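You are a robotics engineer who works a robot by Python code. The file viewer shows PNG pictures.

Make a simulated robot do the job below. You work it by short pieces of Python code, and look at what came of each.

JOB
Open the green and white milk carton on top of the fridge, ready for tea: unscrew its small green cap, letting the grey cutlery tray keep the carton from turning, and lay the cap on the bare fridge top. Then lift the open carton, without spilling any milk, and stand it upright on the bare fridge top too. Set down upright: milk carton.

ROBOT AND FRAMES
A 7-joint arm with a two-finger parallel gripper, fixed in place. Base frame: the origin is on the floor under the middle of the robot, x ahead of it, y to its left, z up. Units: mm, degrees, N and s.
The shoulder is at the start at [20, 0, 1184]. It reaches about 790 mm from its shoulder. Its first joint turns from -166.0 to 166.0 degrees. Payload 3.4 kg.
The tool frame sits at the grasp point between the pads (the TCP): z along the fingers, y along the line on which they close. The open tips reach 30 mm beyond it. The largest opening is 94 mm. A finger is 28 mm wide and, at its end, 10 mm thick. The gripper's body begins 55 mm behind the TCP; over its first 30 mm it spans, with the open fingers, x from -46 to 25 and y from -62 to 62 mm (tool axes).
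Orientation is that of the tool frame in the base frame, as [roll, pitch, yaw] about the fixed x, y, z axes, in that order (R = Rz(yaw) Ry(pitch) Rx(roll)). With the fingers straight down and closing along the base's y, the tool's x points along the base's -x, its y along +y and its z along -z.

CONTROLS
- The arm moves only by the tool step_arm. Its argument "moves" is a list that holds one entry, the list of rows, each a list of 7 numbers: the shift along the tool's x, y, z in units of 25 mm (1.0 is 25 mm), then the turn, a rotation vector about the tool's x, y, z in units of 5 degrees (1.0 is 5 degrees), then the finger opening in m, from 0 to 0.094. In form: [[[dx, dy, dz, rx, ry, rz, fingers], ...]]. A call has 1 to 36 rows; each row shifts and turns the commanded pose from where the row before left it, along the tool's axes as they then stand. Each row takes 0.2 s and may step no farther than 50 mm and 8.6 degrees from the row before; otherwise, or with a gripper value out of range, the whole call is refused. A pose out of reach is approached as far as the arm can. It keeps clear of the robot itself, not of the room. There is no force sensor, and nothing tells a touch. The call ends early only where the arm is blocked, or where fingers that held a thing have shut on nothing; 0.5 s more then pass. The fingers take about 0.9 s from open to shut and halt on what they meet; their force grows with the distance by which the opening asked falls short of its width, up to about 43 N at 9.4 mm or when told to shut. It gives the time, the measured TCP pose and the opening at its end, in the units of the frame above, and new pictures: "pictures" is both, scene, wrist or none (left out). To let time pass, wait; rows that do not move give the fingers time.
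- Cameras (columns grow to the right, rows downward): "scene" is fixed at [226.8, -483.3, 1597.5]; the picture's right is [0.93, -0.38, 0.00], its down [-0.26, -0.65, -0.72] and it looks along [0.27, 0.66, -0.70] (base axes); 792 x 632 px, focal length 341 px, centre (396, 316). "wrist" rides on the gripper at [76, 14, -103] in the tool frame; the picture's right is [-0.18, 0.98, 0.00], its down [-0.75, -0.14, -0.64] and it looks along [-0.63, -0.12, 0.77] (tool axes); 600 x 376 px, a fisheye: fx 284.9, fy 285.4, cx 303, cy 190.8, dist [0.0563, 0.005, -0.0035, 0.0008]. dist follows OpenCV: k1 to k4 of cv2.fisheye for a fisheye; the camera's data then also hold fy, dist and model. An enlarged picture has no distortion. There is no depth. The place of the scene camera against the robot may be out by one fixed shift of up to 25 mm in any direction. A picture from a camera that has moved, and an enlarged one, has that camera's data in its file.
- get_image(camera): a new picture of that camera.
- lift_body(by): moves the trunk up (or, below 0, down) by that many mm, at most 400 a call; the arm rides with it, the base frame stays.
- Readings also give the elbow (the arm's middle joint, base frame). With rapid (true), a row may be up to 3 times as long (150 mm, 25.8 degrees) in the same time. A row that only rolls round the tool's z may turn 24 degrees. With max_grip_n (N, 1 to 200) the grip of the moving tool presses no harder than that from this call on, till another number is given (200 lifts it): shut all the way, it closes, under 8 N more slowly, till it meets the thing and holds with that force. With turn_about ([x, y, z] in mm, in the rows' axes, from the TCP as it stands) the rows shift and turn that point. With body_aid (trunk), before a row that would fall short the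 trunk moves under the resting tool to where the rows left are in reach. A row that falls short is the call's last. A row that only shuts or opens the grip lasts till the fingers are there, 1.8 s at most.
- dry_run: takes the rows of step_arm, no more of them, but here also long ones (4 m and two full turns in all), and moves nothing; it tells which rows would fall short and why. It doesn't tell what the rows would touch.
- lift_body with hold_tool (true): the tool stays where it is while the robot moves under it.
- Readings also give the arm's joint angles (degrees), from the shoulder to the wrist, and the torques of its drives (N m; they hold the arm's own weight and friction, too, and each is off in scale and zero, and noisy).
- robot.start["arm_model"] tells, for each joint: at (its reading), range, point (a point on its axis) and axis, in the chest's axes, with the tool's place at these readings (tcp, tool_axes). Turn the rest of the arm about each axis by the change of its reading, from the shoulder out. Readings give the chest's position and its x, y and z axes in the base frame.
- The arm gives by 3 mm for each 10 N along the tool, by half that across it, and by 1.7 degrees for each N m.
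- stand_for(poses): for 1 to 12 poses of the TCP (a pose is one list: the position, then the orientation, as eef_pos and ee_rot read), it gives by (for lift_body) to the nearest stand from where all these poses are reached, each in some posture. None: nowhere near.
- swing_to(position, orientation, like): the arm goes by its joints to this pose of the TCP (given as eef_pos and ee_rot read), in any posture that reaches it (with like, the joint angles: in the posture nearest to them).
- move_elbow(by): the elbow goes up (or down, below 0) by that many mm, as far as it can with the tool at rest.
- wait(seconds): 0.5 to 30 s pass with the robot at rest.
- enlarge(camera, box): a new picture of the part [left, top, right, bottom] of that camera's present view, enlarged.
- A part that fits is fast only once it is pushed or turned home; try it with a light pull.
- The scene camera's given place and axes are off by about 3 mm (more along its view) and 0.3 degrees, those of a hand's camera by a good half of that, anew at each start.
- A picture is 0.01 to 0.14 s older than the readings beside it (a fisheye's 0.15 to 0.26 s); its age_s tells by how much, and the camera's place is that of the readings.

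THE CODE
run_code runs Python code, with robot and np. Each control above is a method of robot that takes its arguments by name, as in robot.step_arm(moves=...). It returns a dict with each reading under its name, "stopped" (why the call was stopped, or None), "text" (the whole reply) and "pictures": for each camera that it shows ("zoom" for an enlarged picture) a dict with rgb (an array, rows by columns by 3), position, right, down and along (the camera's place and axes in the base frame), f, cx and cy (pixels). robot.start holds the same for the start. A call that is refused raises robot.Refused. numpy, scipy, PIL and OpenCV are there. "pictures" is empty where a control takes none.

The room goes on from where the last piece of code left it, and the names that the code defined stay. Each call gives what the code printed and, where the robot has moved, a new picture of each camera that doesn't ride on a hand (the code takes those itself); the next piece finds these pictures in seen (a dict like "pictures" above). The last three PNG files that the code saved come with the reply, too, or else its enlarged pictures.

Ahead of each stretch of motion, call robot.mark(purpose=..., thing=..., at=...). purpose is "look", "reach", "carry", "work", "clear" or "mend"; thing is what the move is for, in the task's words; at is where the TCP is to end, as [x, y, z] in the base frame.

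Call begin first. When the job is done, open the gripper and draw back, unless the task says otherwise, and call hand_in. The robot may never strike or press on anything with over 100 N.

Request:
begin()

```text
The code runs in /workdir/runs/start0.
time_s: 0.0
eef_pos: [34.2, 324.2, 1223.8]
ee_rot: [-179.9, 0.0, -179.9]
gripper_width: 93.9
joint angles: [-76.8, 7.0, 12.6, 106.2, 3.9, 66.9, 85.8]
joint torques: [-0.41, -7.53, 1.06, -5.51, 0.09, 0.14, 0.09]
elbow: [30.8, 69.7, 1500.2]
trunk travel left (down, up): [-303.0, 82.0]
chest position: [-0.4, 2.2, 1182.9]
chest axes: [[1.0, 0.0004, -0.0002], [-0.0004, 1.0, -0.0017], [0.0002, 0.0017, 1.0]]
at 0 s; pictures: scene
```

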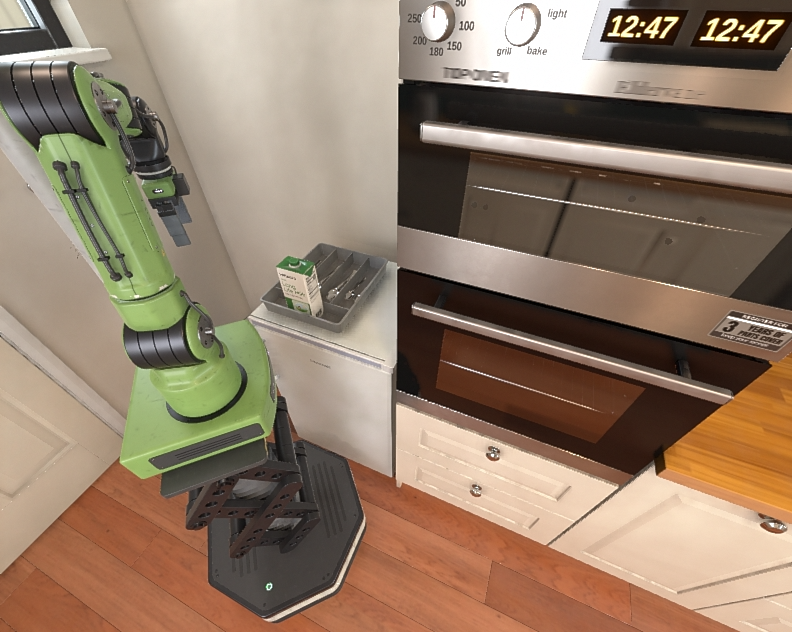

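```python
from PIL import Image
print({k:v for k,v in robot.start.items() if k not in('pictures',)})
s=robot.start['pictures']['scene']
print({k:v for k,v in s.items() if k!='rgb'})
z=robot.enlarge(camera='scene',box=[240,225,410,375])
z0=z['pictures']['zoom']
print({k:v for k,v in z0.items() if k!='rgb'}, z0['rgb'].shape)
Image.fromarray(z0['rgb']).save('z0.png')
z=robot.enlarge(camera='scene',box=[260,240,340,325])
z1=z['pictures']['zoom']
Image.fromarray(z1['rgb']).save('z1.png')
print({k:v for k,v in z1.items() if k!='rgb'}, z1['rgb'].shape)
w=robot.get_image(camera='wrist')
w0=w['pictures']['wrist']
print({k:v for k,v in w0.items() if k!='rgb'})
Image.fromarray(w0['rgb']).save('w0.png')
```

```text
{'stopped': None, 'text': 'time_s: 0.0\neef_pos: [34.2, 324.2, 1223.8]\nee_rot: [-179.9, 0.0, -179.9]\ngripper_width: 93.9\njoint angles: [-76.8, 7.0, 12.6, 106.2, 3.9, 66.9, 85.8]\njoint torques: [-0.41, -7.53, 1.06, -5.51, 0.09, 0.14, 0.09]\nelbow: [30.8, 69.7, 1500.2]\ntrunk travel left (down, up): [-303.0, 82.0]\nchest position: [-0.4, 2.2, 1182.9]\nchest axes: [[1.0, 0.0004, -0.0002], [-0.0004, 1.0, -0.0017], [0.0002, 0.0017, 1.0]]', 'time_s': 0.0, 'eef_pos': [34.2, 324.2, 1223.8], 'ee_rot': [-179.9, 0.0, -179.9], 'gripper_width': 93.9, 'joint angles': [-76.8, 7.0, 12.6, 106.2, 3.9, 66.9, 85.8], 'joint torques': [-0.41, -7.53, 1.06, -5.51, 0.09, 0.14, 0.09], 'elbow': [30.8, 69.7, 1500.2], 'trunk travel left (down, up)': [-303.0, 82.0], 'chest position': [-0.4, 2.2, 1182.9], 'chest axes': [[1.0, 0.0004, -0.0002], [-0.0004, 1.0, -0.0017], [0.0002, 0.0017, 1.0]], 'arm_model': {'at': [-76.82, 6.95, 12.64, 106.21, 3.86, 66.92, 85.79], 'range': [[-164.0, 164.0], [-84.0, 118.0], [-147.0, 147.0], [2.0, 147.0], [-84.0, 84.0], [-115.0, 115.0], [-172.0, 172.0]], 'point': [[19.8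, -1.7, -153.5], [19.8, -2.0, 0.8], [22.4, 9.3, 96.6], [28.9, 69.7, 316.4], [29.8, 253.8, 276.0], [34.7, 319.7, 248.0], [34.7, 319.9, 178.0]], 'axis': [[0.0002, 0.0017, -1.0], [-0.9737, 0.228, 0.0002], [0.0274, 0.1162, 0.9928], [-0.9996, 0.0109, 0.0263], [-0.0285, -0.3889, -0.9208], [-0.9973, 0.0729, 0.0001], [0.0001, 0.0023, -1.0]], 'slides': [False, False, False, False, False, False, False], 'tcp': [34.7, 320.2, 43.0], 'tool_axes': [[-1.0, -0.0005, -0.0001], [-0.0005, 1.0, 0.0023], [0.0001, 0.0023, -1.0]]}}
{'position': array([ 226.8, -483.3, 1597.5]), 'right': array([ 0.926 , -0.3774,  0.    ]), 'down': array([-0.2629, -0.6451, -0.7174]), 'along': array([ 0.2708,  0.6643, -0.6967]), 'f': 340.7, 'cx': 396.0, 'cy': 316.0, 'age_s': 0.109}
{'position': array([ 226.8, -483.3, 1597.5]), 'right': array([ 0.926 , -0.3774,  0.    ]), 'down': array([-0.2629, -0.6451, -0.7174]), 'along': array([ 0.2708,  0.6643, -0.6967]), 'f': 1435.4, 'cx': 695.1, 'cy': 383.4, 'age_s': 0.109} (632, 792, 3)
{'position': array([ 226.8, -483.3, 1597.5]), 'right': array([ 0.926 , -0.3774,  0.    ]), 'down': array([-0.2629, -0.6451, -0.7174]), 'along': array([ 0.2708,  0.6643, -0.6967]), 'f': 2533.1, 'cx': 1109.8, 'cy': 565.1, 'age_s': 0.109} (632, 792, 3)
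{'position': array([ -40. ,  337.3, 1327. ]), 'right': array([ 1.839e-01,  9.830e-01, -5.000e-04]), 'down': array([ 0.7551, -0.141 ,  0.6402]), 'along': array([ 0.6292, -0.1181, -0.7682]), 'f': 284.9, 'cx': 303.0, 'cy': 190.8, 'fy': 285.4, 'dist': array([ 0.0563,  0.005 , -0.0035,  0.0008]), 'model': 'fisheye', 'age_s': 0.242}
at 0 s; pictures: z0.png, z1.png, w0.png
```

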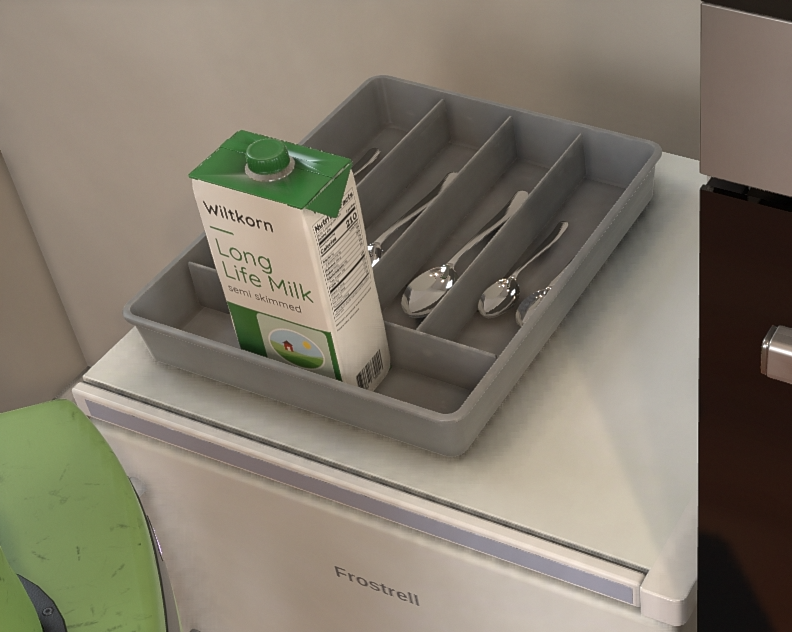

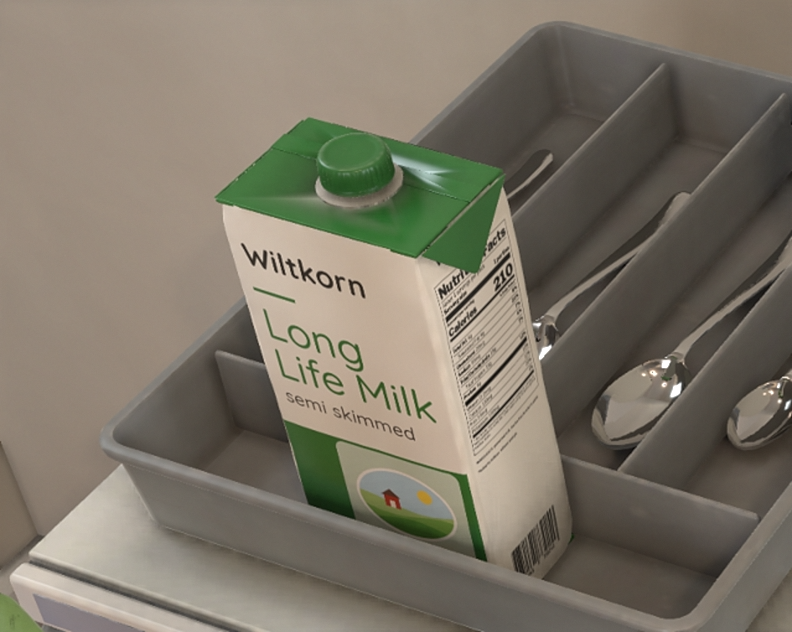

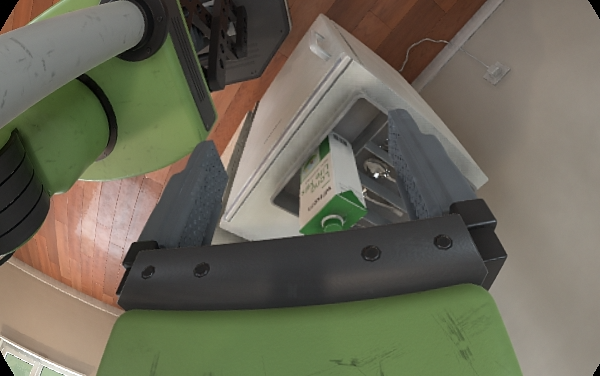

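```python
z=robot.enlarge(camera='wrist',box=[270,120,420,250])
wz0=z['pictures']['zoom']
print({k:v for k,v in wz0.items() if k!='rgb'}, wz0['rgb'].shape)
Image.fromarray(wz0['rgb']).save('wz0.png')
z=robot.enlarge(camera='wrist',box=[200,0,500,250])
wz1=z['pictures']['zoom']
print({k:v for k,v in wz1.items() if k!='rgb'}, wz1['rgb'].shape)
Image.fromarray(wz1['rgb']).save('wz1.png')
z=robot.enlarge(camera='scene',box=[272,248,322,288])
z2=z['pictures']['zoom']
Image.fromarray(z2['rgb']).save('z2.png')
print({k:v for k,v in z2.items() if k!='rgb'}, z2['rgb'].shape)
```

```text
{'position': array([ -40. ,  337.3, 1327. ]), 'right': array([ 1.839e-01,  9.830e-01, -5.000e-04]), 'down': array([ 0.7551, -0.141 ,  0.6402]), 'along': array([ 0.6292, -0.1181, -0.7682]), 'f': 1076.9, 'cx': 127.3, 'cy': 323.9, 'age_s': 0.242} (600, 600, 3)
{'position': array([ -40. ,  337.3, 1327. ]), 'right': array([ 1.839e-01,  9.830e-01, -5.000e-04]), 'down': array([ 0.7551, -0.141 ,  0.6402]), 'along': array([ 0.6292, -0.1181, -0.7682]), 'f': 438.2, 'cx': 188.9, 'cy': 445.2, 'age_s': 0.242} (600, 600, 3)
{'position': array([ 226.8, -483.3, 1597.5]), 'right': array([ 0.926 , -0.3774,  0.    ]), 'down': array([-0.2629, -0.6451, -0.7174]), 'along': array([ 0.2708,  0.6643, -0.6967]), 'f': 5382.9, 'cx': 1960.2, 'cy': 1074.4, 'age_s': 0.109} (632, 792, 3)
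at 0 s; pictures: wz0.png, wz1.png, z2.png
```

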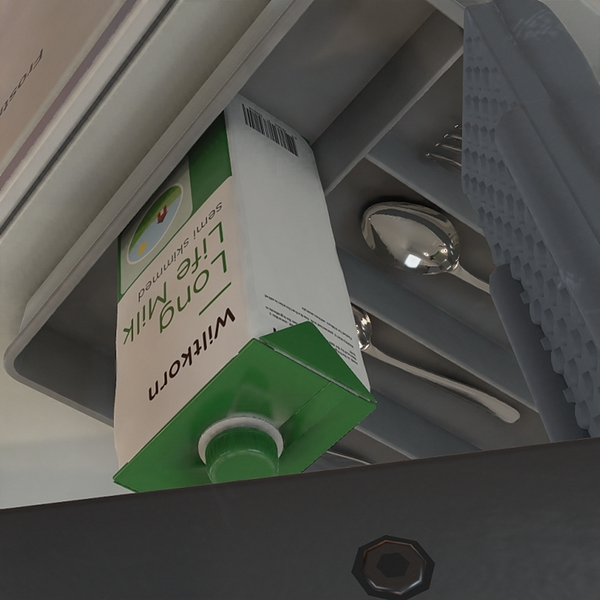

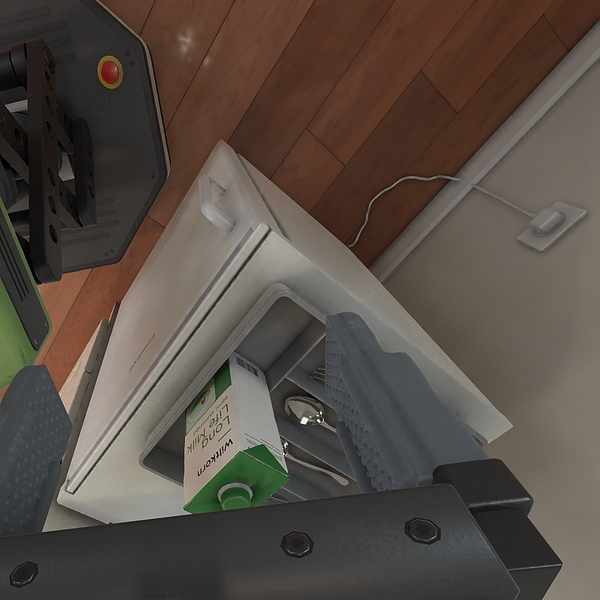

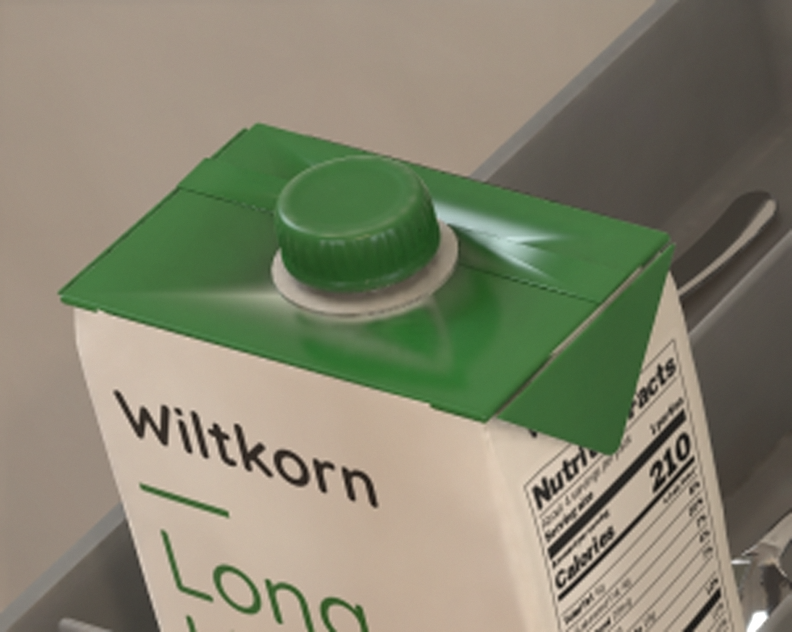

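```python
import cv2
from scipy.spatial.transform import Rotation as Rot
np.set_printoptions(precision=2,suppress=True)
def ray(c,u,v):
    if c.get('model')=='fisheye':
        K=np.array([[c['f'],0,c['cx']],[0,c['fy'],c['cy']],[0,0,1.]])
        p=cv2.fisheye.undistortPoints(np.array([[[u,v]]],float),K,np.array(c['dist'],float))[0,0]
    else: p=[(u-c['cx'])/c['f'],(v-c['cy'])/c['f']]
    d=np.array(c['right'])*p[0]+np.array(c['down'])*p[1]+np.array(c['along'])
    return np.array(c['position'],float),d/np.linalg.norm(d)
def proj(c,P):
    d=np.array(P,float)-c['position']
    x,y,z=d@c['right'],d@c['down'],d@c['along']
    if c.get('model')=='fisheye':
        r=np.hypot(x,y);th=np.arctan2(r,z);k=c['dist']
        td=th*(1+k[0]*th**2+k[1]*th**4+k[2]*th**6+k[3]*th**8)
        return np.array([c['cx']+c['f']*td*x/r,c['cy']+c['fy']*td*y/r])
    return np.array([c['cx']+c['f']*x/z,c['cy']+c['f']*y/z])
def tri(*rays):
    A=np.zeros((3,3));b=np.zeros(3)
    for o,d in rays:
        M=np.eye(3)-np.outer(d,d);A+=M;b+=M@o
    P=np.linalg.solve(A,b)
    return P,[ (np.eye(3)-np.outer(d,d))@(o-P) for o,d in rays]
def onz(c,u,v,z):
    o,d=ray(c,u,v);return o+d*(z-o[2])/d[2]
for n,a,b in [('FL',(z2,60,297),(wz0,256,338)),('FR',(z2,487,420),(wz0,113,479)),('BL',(z2,255,124),(wz0,376,402)),
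  ('frFL',(z0,83,378),(wz1,270,231)),('house',(z1,391,497),(wz0,162,215)),('sun',(z1,424,497),(wz0,144,247)),('frFR',(z0,683,601),(wz1,58,500))]:
    print(n,*tri(ray(*a),ray(*b)))
z=robot.enlarge(camera='scene',box=[130,160,230,260])
z3=z['pictures']['zoom']
Image.fromarray(z3['rgb']).save('z3.png')
for p in [[34.2,324.2-47,1193.8],[34.2,324.2+47,1193.8]]: print(proj(z3,p))
```

```text
FL [ 207.56  337.89 1047.51] [array([2.51, 1.5 , 2.18]), array([-2.51, -1.5 , -2.18])]
FR [ 268.82  275.63 1047.5 ] [array([2.32, 1.45, 2.2 ]), array([-2.32, -1.45, -2.2 ])]
BL [ 247.2   377.68 1046.93] [array([2.55, 1.71, 2.8 ]), array([-2.55, -1.71, -2.8 ])]
frFL [ 91.93 396.73 857.05] [array([3.76, 1.58, 1.22]), array([-3.76, -1.58, -1.22])]
house [238.68 303.39 918.39] [array([3.22, 1.67, 2.02]), array([-3.22, -1.67, -2.02])]
sun [250.81 292.65 923.64] [array([2.94, 1.55, 1.91]), array([-2.94, -1.55, -1.91])]
frFR [428.94  40.76 851.11] [array([3.93, 2.05, 2.54]), array([-3.93, -2.05, -2.54])]
[396.52 545.03]
[407.59 415.7 ]
at 0 s; pictures: z3.png
```

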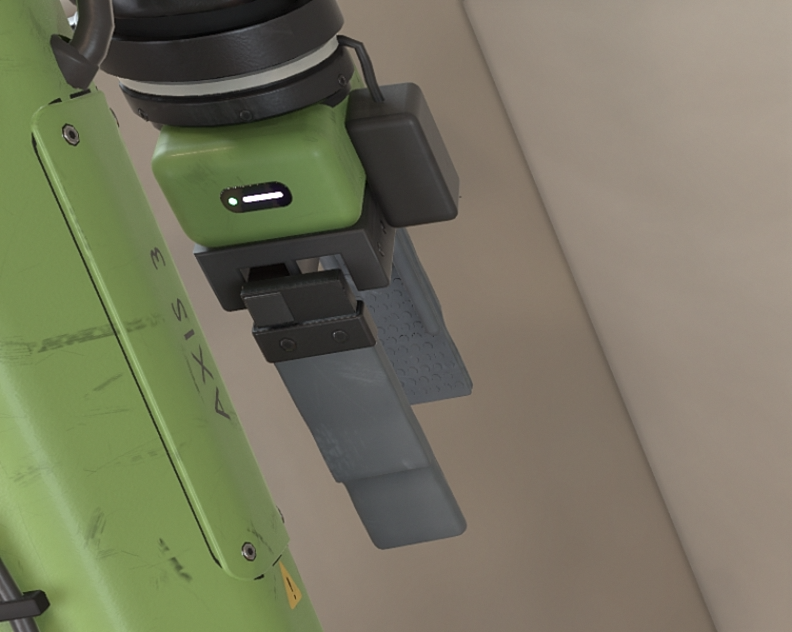

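```python
from scipy.optimize import least_squares
def sh(c,d):
    c=dict(c);c['position']=np.array(c['position'])+d;return c
pairs=[('FL',(z2,60,297),(wz0,256,338)),('FR',(z2,487,420),(wz0,113,479)),('BL',(z2,255,124),(wz0,376,402)),
  ('house',(z1,391,497),(wz0,162,215)),('sun',(z1,424,497),(wz0,144,247))]
def res(d):
    r=[]
    for n,a,b in pairs:
        P,e=tri(ray(sh(a[0],d),*a[1:]),ray(*b)); r+=list(e[0]*0.7)
    r+=list((proj(sh(z3,d),[34.2,324.2-57,1193.8])-[423,542])*0.38)
    r+=list((proj(sh(z3,d),[34.2+14,324.2+47,1193.8])-[473,392])*0.38)
    r+=list(d/12)
    return r
o=least_squares(res,np.zeros(3));D=o.x;print(D,o.fun)
for n,a,b in pairs: print(n,tri(ray(sh(a[0],D),*a[1:]),ray(*b))[0])
print(tri(ray(sh(z0,D),83,378),ray(wz1,270,231)))
z=robot.enlarge(camera='wrist',box=[195,150,315,255])
wz2=z['pictures']['zoom'];Image.fromarray(wz2['rgb']).save('wz2.png')
z=robot.enlarge(camera='wrist',box=[300,30,420,150])
wz3=z['pictures']['zoom'];Image.fromarray(wz3['rgb']).save('wz3.png')
z=robot.enlarge(camera='scene',box=[300,240,460,520])
z4=z['pictures']['zoom'];Image.fromarray(z4['rgb']).save('z4.png')
```

```text
[-8.67 -5.55 -1.51] [-0.45 -0.27 -0.39 -0.45 -0.28 -0.43 -0.07 -0.05 -0.07 -0.38 -0.2  -0.24
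 -0.53 -0.28 -0.34 -0.4   0.22 -0.06  0.58 -0.72 -0.46 -0.13]
FL [ 202.    336.01 1047.54]
FR [ 263.25  274.32 1047.09]
BL [ 241.22  375.45 1047.34]
house [233.8  301.59 917.69]
sun [245.9  290.89 922.93]
(array([ 87.48, 394.86, 855.48]), [array([-0.72, -0.3 , -0.23]), array([0.72, 0.3 , 0.23])])
at 0 s; pictures: wz2.png, wz3.png, z4.png
```

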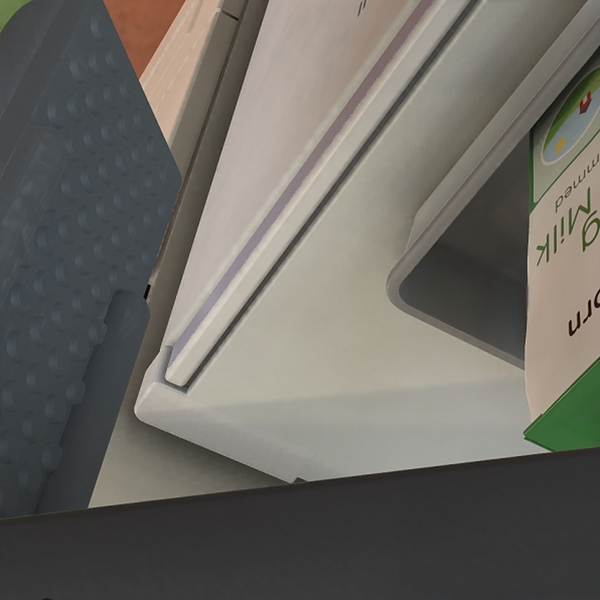

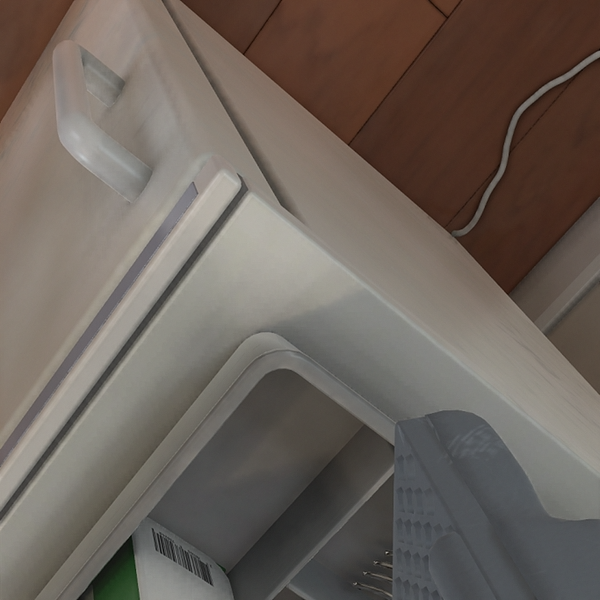

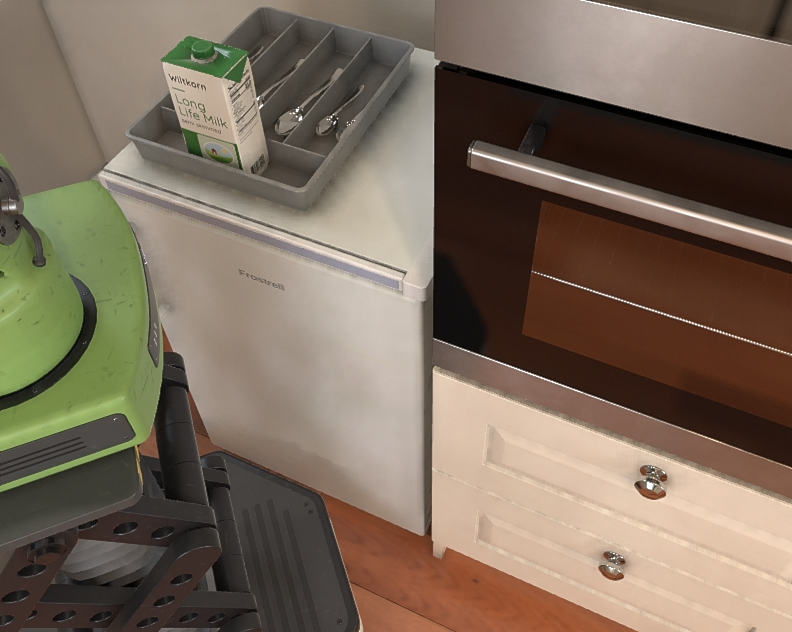

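```python
Z0,Z1,Z2,Z4=[sh(c,D) for c in (z0,z1,z2,z4)]
A,e=tri(ray(Z0,82,378),ray(wz3,248,190));print('top FL',A,e)
B,e=tri(ray(Z0,648,568),ray(wz2,188,393));print('top FR inner',B,e)
U=(B-A);U[2]=0;U/=np.linalg.norm(U);V=np.array([-U[1],U[0],0]);print(U,V,np.degrees(np.arctan2(U[1],U[0])))
def uv(P):return np.array([(P-A)@U,(P-A)@V,P[2]])
def xyz(u,v,z):P=A+u*U+v*V;P[2]=z;return P
print('rimFL',uv(tri(ray(Z0,124,310),ray(wz3,278,350))[0]))
print('rimFR',uv(tri(ray(Z0,459,421),ray(wz2,387,290))[0]))
print('divider L',uv(tri(ray(Z0,189,262),ray(wz3,398,464))[0]))
for n,p in [('rim BL',(378,75)),('rim BR',(661,147)),('rimFR',(459,421)),('rimFL',(124,310))]: print(n,uv(onz(Z0,*p,906)))
for n,p in [('base FR',(458,457)),('base FL',(158,364)),('back edge',(680,156)),('corner',(683,601)),('r edge',(696,580))]: print(n,uv(onz(Z0,*p,852)))
for p in [(137,412),(297,480)]: print('right edge',uv(onz(wz2,*p,852)))
print('cab foot',uv(onz(Z4,433,556,0)),uv(onz(Z4,441,559,0)),'fridge foot',uv(onz(Z4,425,535,20)))
print('drawer gap',*[uv(tri(ray(Z4,433,470),ray(wz2,220,10))[0])],tri(ray(Z4,433,470),ray(wz2,220,10))[1])
print('drawer top',*[uv(tri(ray(Z4,433,372),ray(wz2,220,10))[0])],tri(ray(Z4,433,372),ray(wz2,220,10))[1])
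C=[onz(Z2,*p,1047.3) for p in [(60,297),(487,420),(672,236),(255,124)]]
for c in C: print(c,uv(c))
print(np.mean(C,0))
print('flange',tri(ray(Z2,365,262),ray(wz0,241,444)))
print('cap top',onz(Z2,351,196,1064),onz(Z2,351,196,1067))
# plan view
def plan(c,z,u0=-50,u1=560,v0=-80,v1=520,s=1.2):
    us,vs=np.meshgrid(np.arange(u0,u1,1/s),np.arange(v1,v0,-1/s))
    P=A[None,None]+us[...,None]*U+vs[...,None]*V;P[...,2]=z
    d=P-c['position'];x,y,zz=d@c['right'],d@c['down'],d@c['along']
    im=cv2.remap(c['rgb'],(c['cx']+c['f']*x/zz).astype('f4'),(c['cy']+c['f']*y/zz).astype('f4'),cv2.INTER_LINEAR)
    for u in range(0,u1,50): cv2.line(im,(int((u-u0)*s),0),(int((u-u0)*s),2000),(255,255,0),1);cv2.putText(im,str(u),(int((u-u0)*s),12),0,.4,(255,0,0))
    for v in range(0,v1,50): cv2.line(im,(0,int((v1-v)*s)),(2000,int((v1-v)*s)),(255,255,0),1);cv2.putText(im,str(v),(0,int((v1-v)*s)),0,.4,(255,0,0))
    return im
Image.fromarray(plan(Z0,852)).save('plan.png')
```

```text
top FL [ 86.8  396.18 854.72] [array([-0.88, -0.37, -0.28]), array([0.88, 0.37, 0.28])]
top FR inner [413.22  70.74 853.  ] [array([-0.45, -0.24, -0.29]), array([0.45, 0.24, 0.29])]
[ 0.71 -0.71  0.  ] [0.71 0.71 0.  ] -44.91392058085064
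rimFL [ 29.46  31.24 905.38]
rimFR [306.84  31.53 898.86]
divider L [ 36.4   98.75 902.91]
rim BL [ 32.61 374.33 906.  ]
rim BR [308.19 370.29 906.  ]
rimFR [311.02  26.48 906.  ]
rimFL [ 30.04  31.23 906.  ]
base FR [296.14  38.91 852.  ]
base FL [ 39.98  35.26 852.  ]
back edge [297.27 434.93 852.  ]
corner [492.3  -15.85 852.  ]
r edge [493.45   3.06 852.  ]
right edge [490.04 -14.76 852.  ]
right edge [491.2   77.67 852.  ]
cab foot [503.85 -18.58   0.  ] [520.47 -17.66   0.  ] fridge foot [476.75   5.17  20.  ]
drawer gap [514.34 -41.32 436.43] [array([-1.69, -0.73, -0.6 ]), array([1.69, 0.73, 0.6 ])]
drawer top [462.04 -11.28 572.07] [array([43.62, 13.57, 17.65]), array([-43.62, -13.57, -17.65])]
[ 201.37  335.16 1047.3 ] [ 124.22   37.68 1047.3 ]
[ 262.54  272.77 1047.3 ] [ 211.58   36.69 1047.3 ]
[ 302.69  313.22 1047.3 ] [ 211.45   93.67 1047.3 ]
[ 241.12  375.28 1047.3 ] [ 124.03   94.15 1047.3 ]
[ 251.93  324.11 1047.3 ]
flange (array([ 252.15,  325.03, 1048.35]), [array([-0.43, -0.28, -0.44]), array([0.43, 0.28, 0.44])])
cap top [ 251.98  321.01 1064.  ] [ 251.79  316.45 1067.  ]
at 0 s; pictures: plan.png
```

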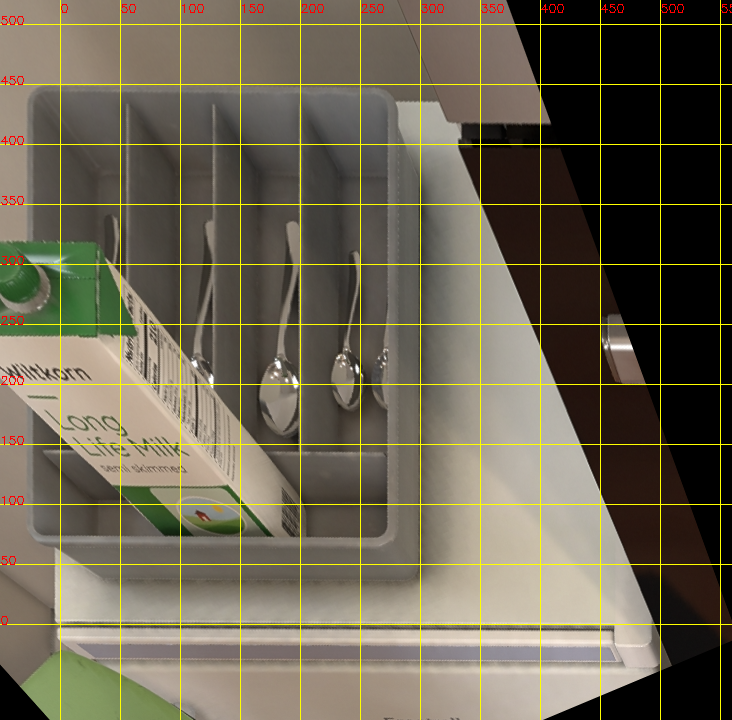

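```python
def Rdown(yaw): return Rot.from_euler('xyz',[180,0,yaw],degrees=True)
def pose(r): return np.array(r['eef_pos'],float),Rot.from_euler('xyz',r['ee_rot'],degrees=True)
def mkrows(p0,R0,tr):
    rows=[]
    for p,R,g in tr:
        d=R0.inv().apply(np.array(p)-p0)/25; w=(R0.inv()*R).as_rotvec(degrees=True)/5
        rows.append([float(x) for x in (*d,*w,g)]);p0,R0=np.array(p,float),R
    return rows
def ease(n,a=0.25):
    t=np.linspace(0,1,2001);v=np.minimum(1,np.minimum(t,1-t)/a);v=(1-np.cos(np.pi*v))/2+0.02
    s=np.cumsum(v);s=(s-s[0])/(s[-1]-s[0]);return np.interp(np.arange(1,n+1)/n,t,s)
def line(p0,R0,p1,R1,n,g0,g1):
    w=(R0.inv()*R1).as_rotvec()
    return [(p0+(np.array(p1)-p0)*s,R0*Rot.from_rotvec(w*s),g0+(g1-g0)*s) for s in ease(n)]
last=robot.start
p0,R0=pose(last)
rows=mkrows(p0,R0,line(p0,R0,[252,324.5,1112],Rdown(70),18,0.094,0.05))
print(np.abs(np.array(rows)).max(0))
print(robot.dry_run(moves=[rows])['text'])
print(robot.dry_run(moves=[rows+[[0,0,31/25,0,0,0,.05]]+[[0,0,0,0,0,-6,.05]]*11])['text'])
print(robot.stand_for(poses=[[252,324.5,1081,180,0,70],[*xyz(400,60,884),180,0,135],[*xyz(400,170,1020),180,0,135],[252,324.5,1020,180,0,135]])['text'])
```

```text
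[0.62 0.64 0.33 0.   0.   1.62 0.09]
every row is in reach
every row is in reach
by: 0.0
at 0 s; pictures: scene
```

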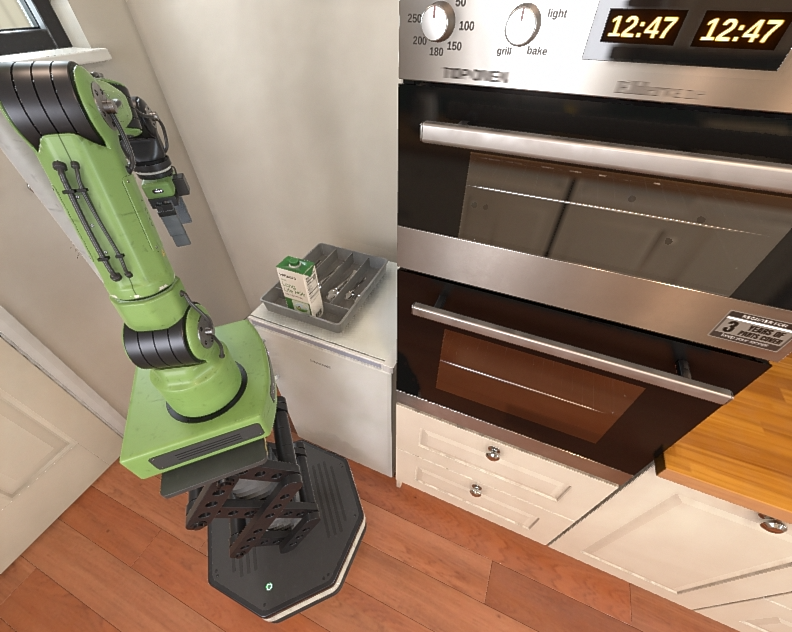

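```python
robot.mark(purpose='reach',thing='small green cap',at=[252,324.5,1081])
last=robot.step_arm(moves=[rows],pictures='wrist');print(last['text'])
w1=robot.get_image(camera='wrist')['pictures']['wrist'];Image.fromarray(w1['rgb']).save('w1.png')
c=proj(w1,[252,324.5,1055]);print(c)
wz4=robot.enlarge(camera='wrist',box=[int(c[0]-80),int(c[1]-80),int(c[0]+80),int(c[1]+80)])['pictures']['zoom'];Image.fromarray(wz4['rgb']).save('wz4.png')
z5=robot.enlarge(camera='scene',box=[250,205,340,290])['pictures']['zoom'];Image.fromarray(z5['rgb']).save('z5.png')
```

```text
time_s: 4.9
eef_pos: [251.8, 321.2, 1113.3]
ee_rot: [-179.8, -0.4, 70.1]
gripper_width: 50.1
joint angles: [-49.0, 26.6, 8.2, 103.1, 5.2, 50.1, 162.1]
joint torques: [-0.27, -11.85, 1.35, -4.89, -0.03, 0.05, 0.12]
elbow: [130.1, 138.4, 1457.5]
joints allow a turn about the tool's z of: [10.0, -350.0]
trunk travel left (down, up): [-303.0, 82.0]
chest position: [0.9, 2.7, 1182.6]
chest axes: [[1.0, 0.0, -0.0009], [0.0, 1.0, -0.0017], [0.0009, 0.0017, 1.0]]
[299.76 117.82]
at 5 s; pictures: scene, w1.png, wz4.png, z5.png
```

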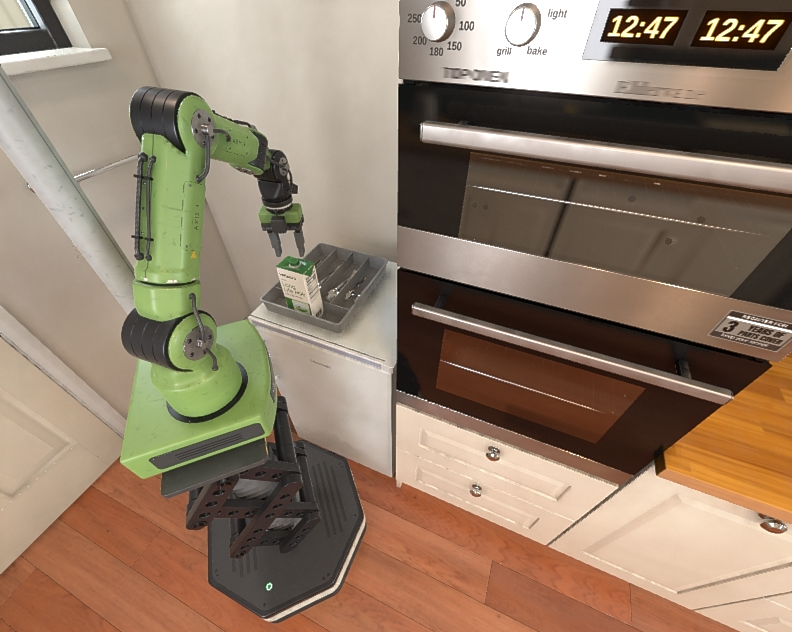

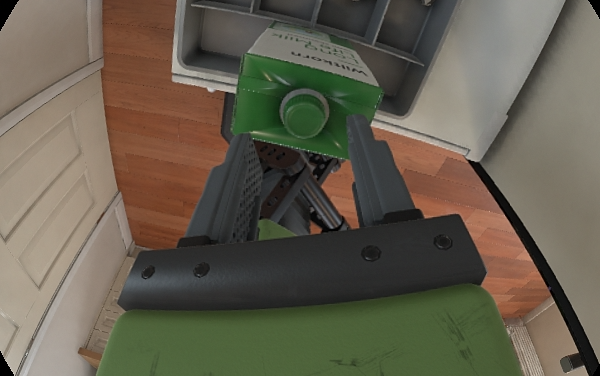

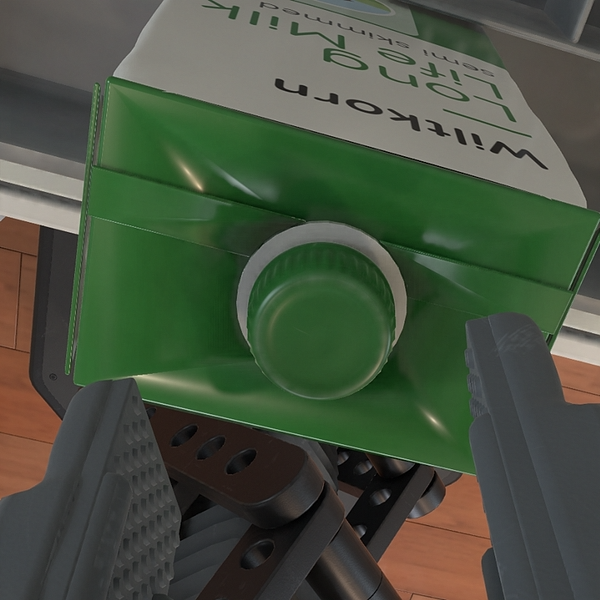

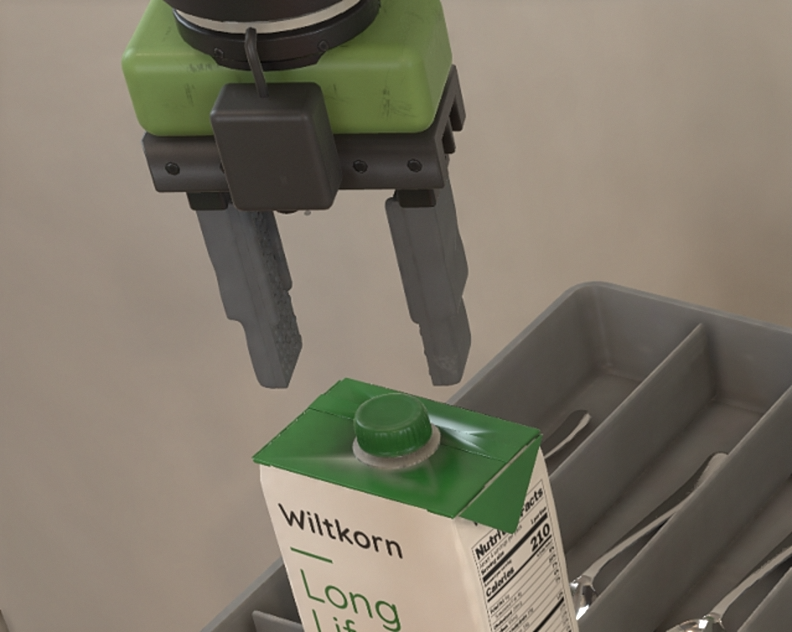

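```python
Z5=sh(z5,D)
print('BL',tri(ray(wz4,109,77),ray(wz0,376,402),ray(Z2,255,124)),tri(ray(wz4,109,77),ray(wz0,376,402)))
print('FL',tri(ray(wz4,73,384),ray(wz0,256,338),ray(Z2,60,297)),tri(ray(wz4,73,384),ray(wz0,256,338)))
print('BR',tri(ray(wz4,599,212),ray(Z2,672,236)))
def fitc(obs,x0):
    def r(x):
        out=[]
        for c,pts,w in obs:
            for p in pts:
                P=onz(c,*p,x[2]);out.append(w*(np.hypot(P[0]-x[0],P[1]-x[1])-x[3]))
        return out
    o=least_squares(r,x0);return o.x,o.fun
fl=fitc([(wz4,[(237,300),(248,263),(275,234),(322,221),(370,236),(398,268),(408,305),(402,335),(242,330)],1),
 (wz0,[(198,447),(208,427),(240,417),(270,425),(283,445)],.7),(Z2,[(271,272),(295,302),(350,315),(410,302),(448,272),(458,245)],.7)],[252,324,1049,15]);print(fl)
cp=fitc([(wz4,[(251,340),(262,370),(290,393),(322,400),(355,392),(380,370),(392,338)],1),
 (Z2,[(275,210),(290,180),(320,162),(360,155),(400,163),(425,182)],.7)],[252,324,1061,13]);print(cp)
p,R=pose(last)
def draw(c,pts,circles,name):
    im=c['rgb'].copy()
    for P in pts: cv2.circle(im,tuple(int(round(x)) for x in proj(c,P)),3,(255,0,0),-1)
    for x in circles:
        for a in np.linspace(0,2*np.pi,40): cv2.circle(im,tuple(int(round(k)) for k in proj(c,[x[0]+x[3]*np.cos(a),x[1]+x[3]*np.sin(a),x[2]])),1,(255,255,0),-1)
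    Image.fromarray(im).save(name)
tips=[p+R.apply([x,y,30]) for x in(-14,0,14) for y in(-25,25,-35,35)]
draw(wz4,tips,[fl[0],cp[0]],'a.png');draw(Z5,tips,[fl[0],cp[0]],'b.png')
wz5=robot.enlarge(camera='wrist',box=[380,0,600,200])['pictures']['zoom'];Image.fromarray(wz5['rgb']).save('wz5.png')
```

```text
BL (array([ 242.81,  375.08, 1046.45]), [array([ 1.97, -1.07, -0.47]), array([-0.29,  0.6 , -0.21]), array([-1.69,  0.47,  0.67])]) (array([ 244.27,  374.9 , 1044.72]), [array([ 0.17, -1.  ,  0.04]), array([-0.17,  1.  , -0.04])])
FL (array([ 203.05,  335.31, 1047.04]), [array([ 1.4 , -1.12, -0.37]), array([0.29, 1.08, 0.25]), array([-1.68,  0.05,  0.12])]) (array([ 204.31,  335.32, 1046.66]), [array([ 0.24, -1.07,  0.21]), array([-0.24,  1.07, -0.21])])
BR (array([ 304.07,  313.97, 1046.87]), [array([ 1.3 , -0.05,  0.12]), array([-1.3 ,  0.05, -0.12])])
(array([ 254.37,  323.86, 1048.91,   15.93]), array([-1.03, -0.64,  0.02,  0.44,  0.6 ,  0.53,  0.69,  0.62, -1.26,
       -0.79,  0.06,  0.19,  0.29,  0.58,  1.74,  1.24,  0.76, -0.38,
       -1.76, -1.9 ]))
(array([ 254.23,  324.14, 1061.86,   12.06]), array([-0.78, -0.98, -0.89, -0.45,  0.12,  0.6 ,  1.16,  1.98,  1.43,
        0.94, -0.08, -1.36, -1.15]))
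at 5 s; pictures: a.png, b.png, wz5.png
```

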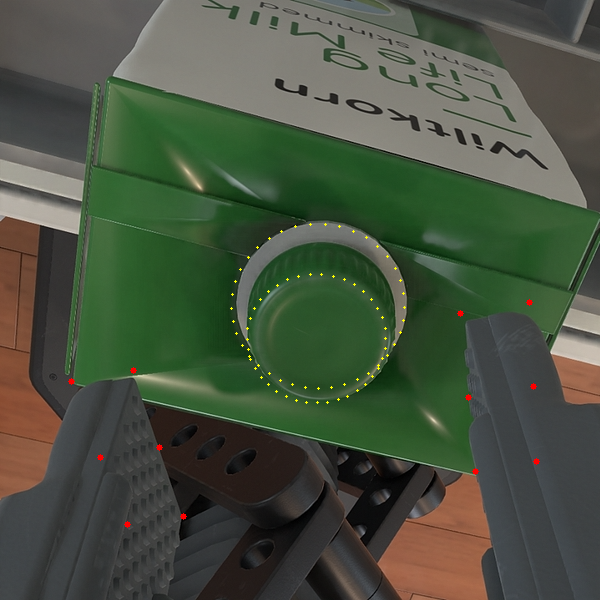

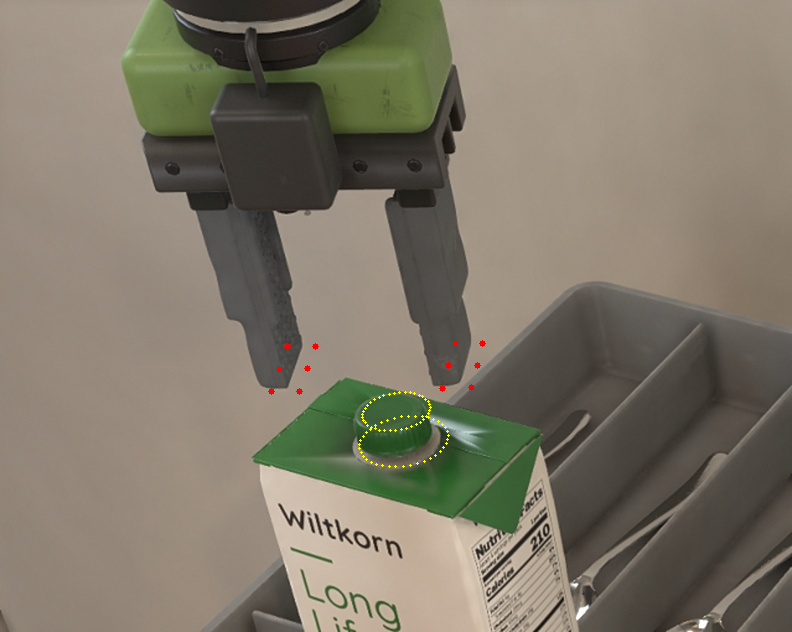

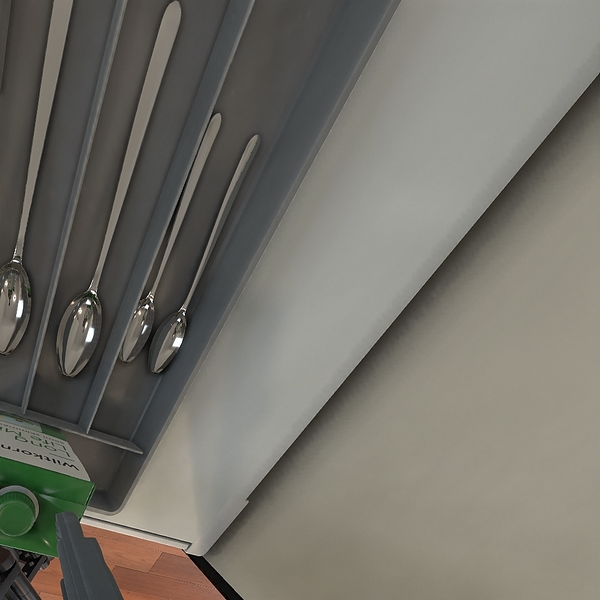

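```python
print(z5['f'],wz4['f'])
dep=(p+R.apply([0,0,30])-Z5['position'])@Z5['along']
D2=D+(10.8*Z5['right']+1.8*Z5['down'])*dep/z5['f'];print(D2)
Z2b=sh(z2,D2)
for off in [(0,0),(3,5)]:
    W=dict(wz4);W['cx']+=off[0];W['cy']+=off[1]
    fl=fitc([(W,[(237,300),(248,263),(275,234),(322,221),(370,236),(398,268),(408,305),(402,335),(242,330)],1),
     (Z2b,[(271,272),(295,302),(350,315),(410,302),(448,272),(458,245)],.7)],[252,324,1049,15]);print(fl)
    cp=fitc([(W,[(251,340),(262,370),(290,393),(322,400),(355,392),(380,370),(392,338)],1),
     (Z2b,[(275,210),(290,180),(320,162),(360,155),(400,163),(425,182)],.7)],[252,324,1061,13]);print(cp)
    cb=fitc([(W,[(247,310),(258,275),(285,251),(322,242),(360,253),(385,277),(396,312)],1),
     (Z2b,[(282,262),(305,285),(350,293),(400,282),(430,260),(440,235)],.7)],[252,324,1050,13]);print(cb)
    cs=[tri(ray(W,109,77),ray(Z2b,255,124)),tri(ray(W,73,384),ray(Z2b,60,297)),tri(ray(W,599,212),ray(Z2b,672,236))]
    for c in cs: print(c)
    print((cs[1][0]+cs[2][0])/2)
for q in [(598,72),(450,250),(350,375),(250,497),(203,556)]: print('edge',uv(onz(wz5,*q,852)))
for q in [(400,0),(300,180),(200,360),(128,495)]: print('rim',uv(onz(wz5,*q,904)))
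```

```text
2533.1 957.9
[-5.26 -7.42 -1.97]
(array([ 255.12,  323.39, 1047.54,   15.83]), array([ 0.01,  0.01,  0.19,  0.08, -0.13, -0.28,  0.03,  0.22, -0.02,
       -0.04, -0.32,  0.13,  0.18, -0.16,  0.09]))
(array([ 255.16,  323.78, 1060.41,   12.45]), array([-0.05,  0.03,  0.04,  0.08,  0.03, -0.13, -0.11, -0.04, -0.14,
        0.14,  0.06, -0.22,  0.36]))
(array([ 254.9 ,  323.3 , 1050.44,   13.5 ]), array([ 0.16,  0.13,  0.01, -0.03, -0.17, -0.12,  0.11, -0.22, -0.23,
        0.03,  0.18,  0.01,  0.08]))
(array([ 244.71,  374.07, 1046.36]), [array([ 0.17, -0.03, -0.04]), array([-0.17,  0.03,  0.04])])
(array([ 204.56,  334.09, 1046.43]), [array([-0.2 ,  0.05,  0.09]), array([ 0.2 , -0.05, -0.09])])
(array([ 305.89,  313.24, 1045.52]), [array([-0.4 ,  0.02, -0.04]), array([ 0.4 , -0.02,  0.04])])
[ 255.23  323.66 1045.97]
(array([ 255.03,  324.26, 1046.93,   15.81]), array([ 0.06,  0.02,  0.17,  0.04, -0.16, -0.3 ,  0.  ,  0.18,  0.04,
       -0.11, -0.39,  0.11,  0.21, -0.08,  0.19]))
(array([ 255.11,  324.68, 1059.83,   12.47]), array([-0.04,  0.07,  0.08,  0.09,  0.03, -0.15, -0.16, -0.12, -0.19,
        0.12,  0.07, -0.18,  0.41]))
(array([ 254.83,  324.16, 1049.85,   13.49]), array([ 0.23,  0.17,  0.01, -0.07, -0.2 , -0.15,  0.07, -0.27, -0.28,
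        0.01,  0.21,  0.08,  0.17]))
(array([ 244.67,  374.84, 1045.89]), [array([ 0.11, -0.02, -0.03]), array([-0.11,  0.02,  0.03])])
(array([ 204.5 ,  335.04, 1045.82]), [array([-0.24,  0.07,  0.11]), array([ 0.24, -0.07, -0.11])])
(array([ 305.88,  314.07, 1044.94]), [array([-0.5 ,  0.02, -0.05]), array([ 0.5 , -0.02,  0.05])])
[ 255.19  324.56 1045.38]
edge [493.74 381.24 852.  ]
edge [492.63 301.58 852.  ]
edge [495.39 215.33 852.  ]
edge [496.54  80.73 852.  ]
edge [499.44 -16.56 852.  ]
rim [312.94 333.17 904.  ]
rim [311.49 275.32 904.  ]
rim [309.1 180.  904. ]
rim [309.32  55.87 904.  ]
at 5 s; pictures: none, as the robot has not moved
```

```python
CAP=np.array([255.1,324.3,1080.0])
robot.mark(purpose='reach',thing='small green cap',at=CAP.tolist())
p,R=pose(last)
last=robot.step_arm(moves=[mkrows(p,R,line(p,R,CAP,Rdown(68),5,.05,.04))]);print(last['text'])
def look(n,box=[260,225,330,285],wb=[220,70,380,230]):
    a=robot.enlarge(camera='wrist',box=wb)['pictures']['zoom'];b=sh(robot.enlarge(camera='scene',box=box)['pictures']['zoom'],D2)
    Image.fromarray(a['rgb']).save(n+'w.png');Image.fromarray(b['rgb']).save(n+'s.png');return a,b
a1,b1=look('l1')
p,R=pose(last);g=last['gripper_width']/2
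tips=[p+R.apply([x,y,30]) for x in(-14,0,14) for y in(-g,g)]
draw(a1,tips,[fl[0],cp[0]],'l1w.png');draw(b1,tips,[fl[0],cp[0]],'l1s.png')
```

```text
time_s: 6.3
eef_pos: [255.5, 324.9, 1079.4]
ee_rot: [179.9, 0.4, 67.9]
gripper_width: 40.9
joint angles: [-50.6, 30.7, 6.0, 104.3, 4.6, 45.1, 164.6]
joint torques: [-0.98, -11.88, 1.09, -4.9, 0.13, 0.2, 0.12]
elbow: [136.7, 153.8, 1443.6]
joints allow a turn about the tool's z of: [10.0, -350.0]
trunk travel left (down, up): [-303.0, 82.0]
chest position: [1.1, 2.9, 1182.3]
chest axes: [[1.0, 0.0, -0.001], [0.0, 1.0, -0.0018], [0.001, 0.0018, 1.0]]
at 6 s; pictures: scene, l1w.png, l1s.png
```

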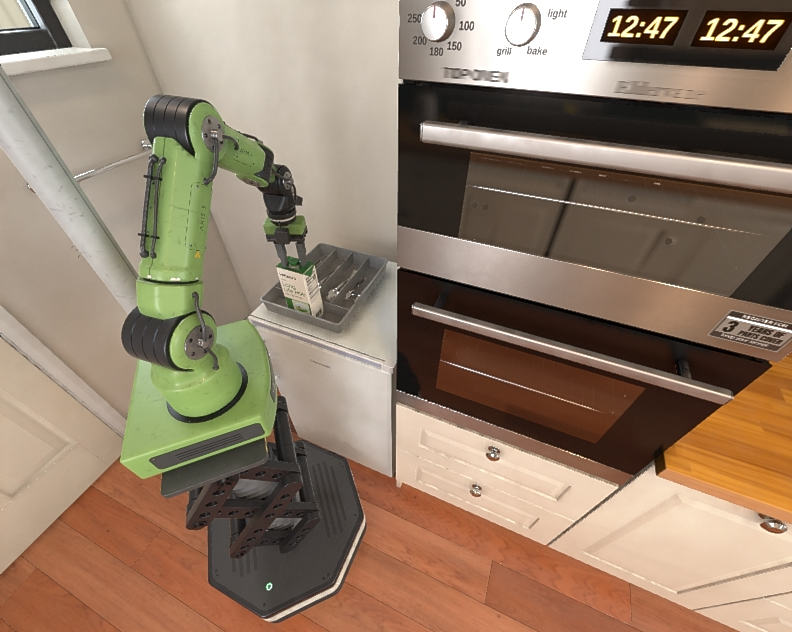

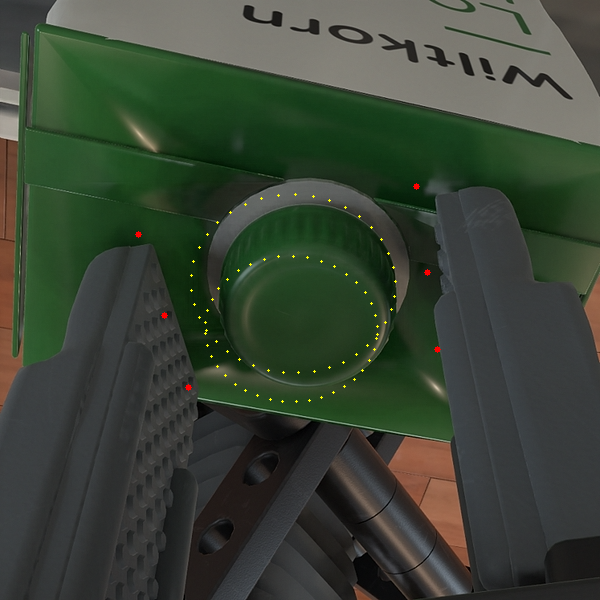

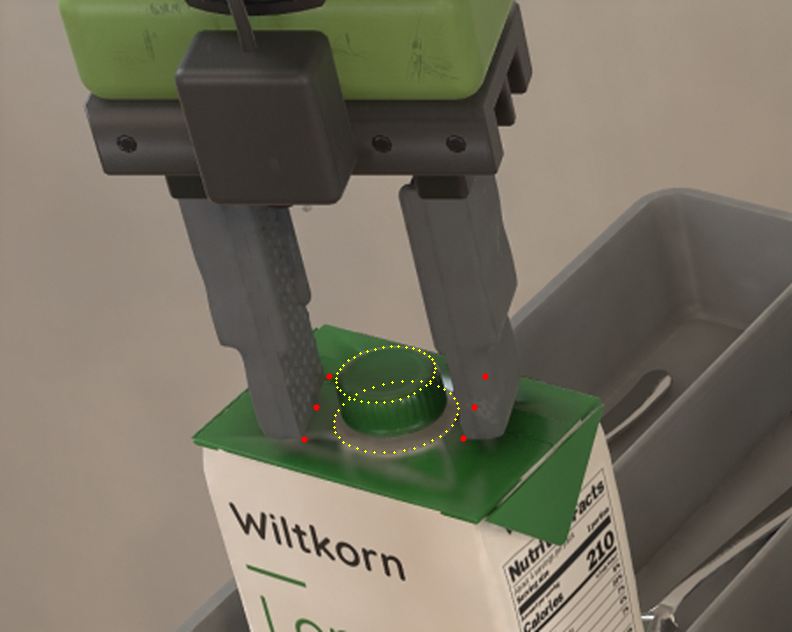

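```python
r=robot.get_image(camera='wrist');print(r['text'])
def camR(c): return np.array([c['right'],c['down'],c['along']]).T
ps,Rs=pose(robot.start)
Rtc=Rs.inv().as_matrix()@camR(w0); ptc=Rs.inv().apply(w0['position']-ps);print(Rtc.T,ptc)
def toolfromcam(c):
    R=Rot.from_matrix(camR(c)@np.linalg.inv(Rtc));return c['position']-R.apply(ptc),R
for c in (w1,wz4,a1,r['pictures']['wrist']):
    pp,RR=toolfromcam(c);print(pp,RR.as_euler('xyz',degrees=True),c['position'])
def intool(c):
    c=dict(c);c['position']=np.array([76,14,-103.]);c['right'],c['down'],c['along']=Rtc.T;return c
T=intool(a1)
def fitr(c,pts,rad,x0):
    f=lambda x:[np.hypot(*(onz(c,*p,x[2])[:2]-x[:2]))-rad for p in pts]
    o=least_squares(f,x0);return o.x,o.fun
print(fitr(T,[(207,275),(218,231),(255,192),(305,178),(355,188),(395,222),(410,270),(402,310),(214,315)],15.8,[0,0,33]))
print(fitr(T,[(224,320),(240,355),(275,380),(310,386),(350,378),(380,350),(392,315)],12.47,[0,0,20]))
print(onz(T,151,245,30),onz(T,436,194,30))
T=intool(wz4);print(onz(T,135,379,30),onz(T,466,320,30))
```

```text
taken
[[-0.19  0.98 -0.  ]
 [-0.75 -0.14 -0.64]
 [-0.63 -0.12  0.77]] [  74.18   13.05 -103.22]
[ 254.87  323.28 1112.95] [-179.69   -0.16   70.2 ] [ 292.7  388.2 1216.3]
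[ 254.87  323.28 1112.95] [-179.69   -0.16   70.2 ] [ 292.7  388.2 1216.3]
[ 259.94  325.19 1078.4 ] [179.96   0.41  68.03] [ 300.   389.8 1181.1]
[ 259.94  325.19 1078.4 ] [179.96   0.41  68.03] [ 300.   389.8 1181.1]
(array([ 1.34, -0.47, 31.04]), array([-0.34, -0.38,  0.05,  0.23,  0.2 , -0.05, -0.25,  0.01,  0.48]))
(array([-1.26, -0.95, 23.57]), array([ 0.1 , -0.1 , -0.05, -0.03,  0.22, -0.14, -0.01]))
[ 11.57 -22.25  30.  ] [11.75 20.16 30.  ]
[ 11.44 -26.34  30.  ] [11.62 24.61 30.  ]
at 6 s; pictures: none, as the robot has not moved
```

```python
robot.mark(purpose='work',thing='small green cap',at=CAP.tolist())
rows=[[0,0,0,0,0,0,0.0]]+[[0,0,-a/360*2.5/25,0,0,-a/5,0.0] for a in (2,4,6,8,8,8,8,6)]
last=robot.step_arm(moves=[rows]);print(last['text'])
a2,b2=look('l2',box=[240,225,410,375],wb=[190,0,430,230])
```

```text
time_s: 8.9
eef_pos: [256.0, 325.6, 1080.2]
ee_rot: [-179.9, 0.7, 118.0]
gripper_width: 26.1
joint angles: [-54.2, 30.6, 0.5, 103.9, 1.2, 45.7, 115.8]
joint torques: [-1.79, -13.09, 1.83, -4.35, -0.51, 0.17, 0.06]
elbow: [128.4, 155.9, 1445.0]
joints allow a turn about the tool's z of: [60.0, -300.0]
trunk travel left (down, up): [-303.0, 82.0]
chest position: [1.4, 2.8, 1182.3]
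chest axes: [[1.0, 0.0, -0.0013], [0.0, 1.0, -0.0018], [0.0013, 0.0018, 1.0]]
at 9 s; pictures: scene, l2w.png, l2s.png
```

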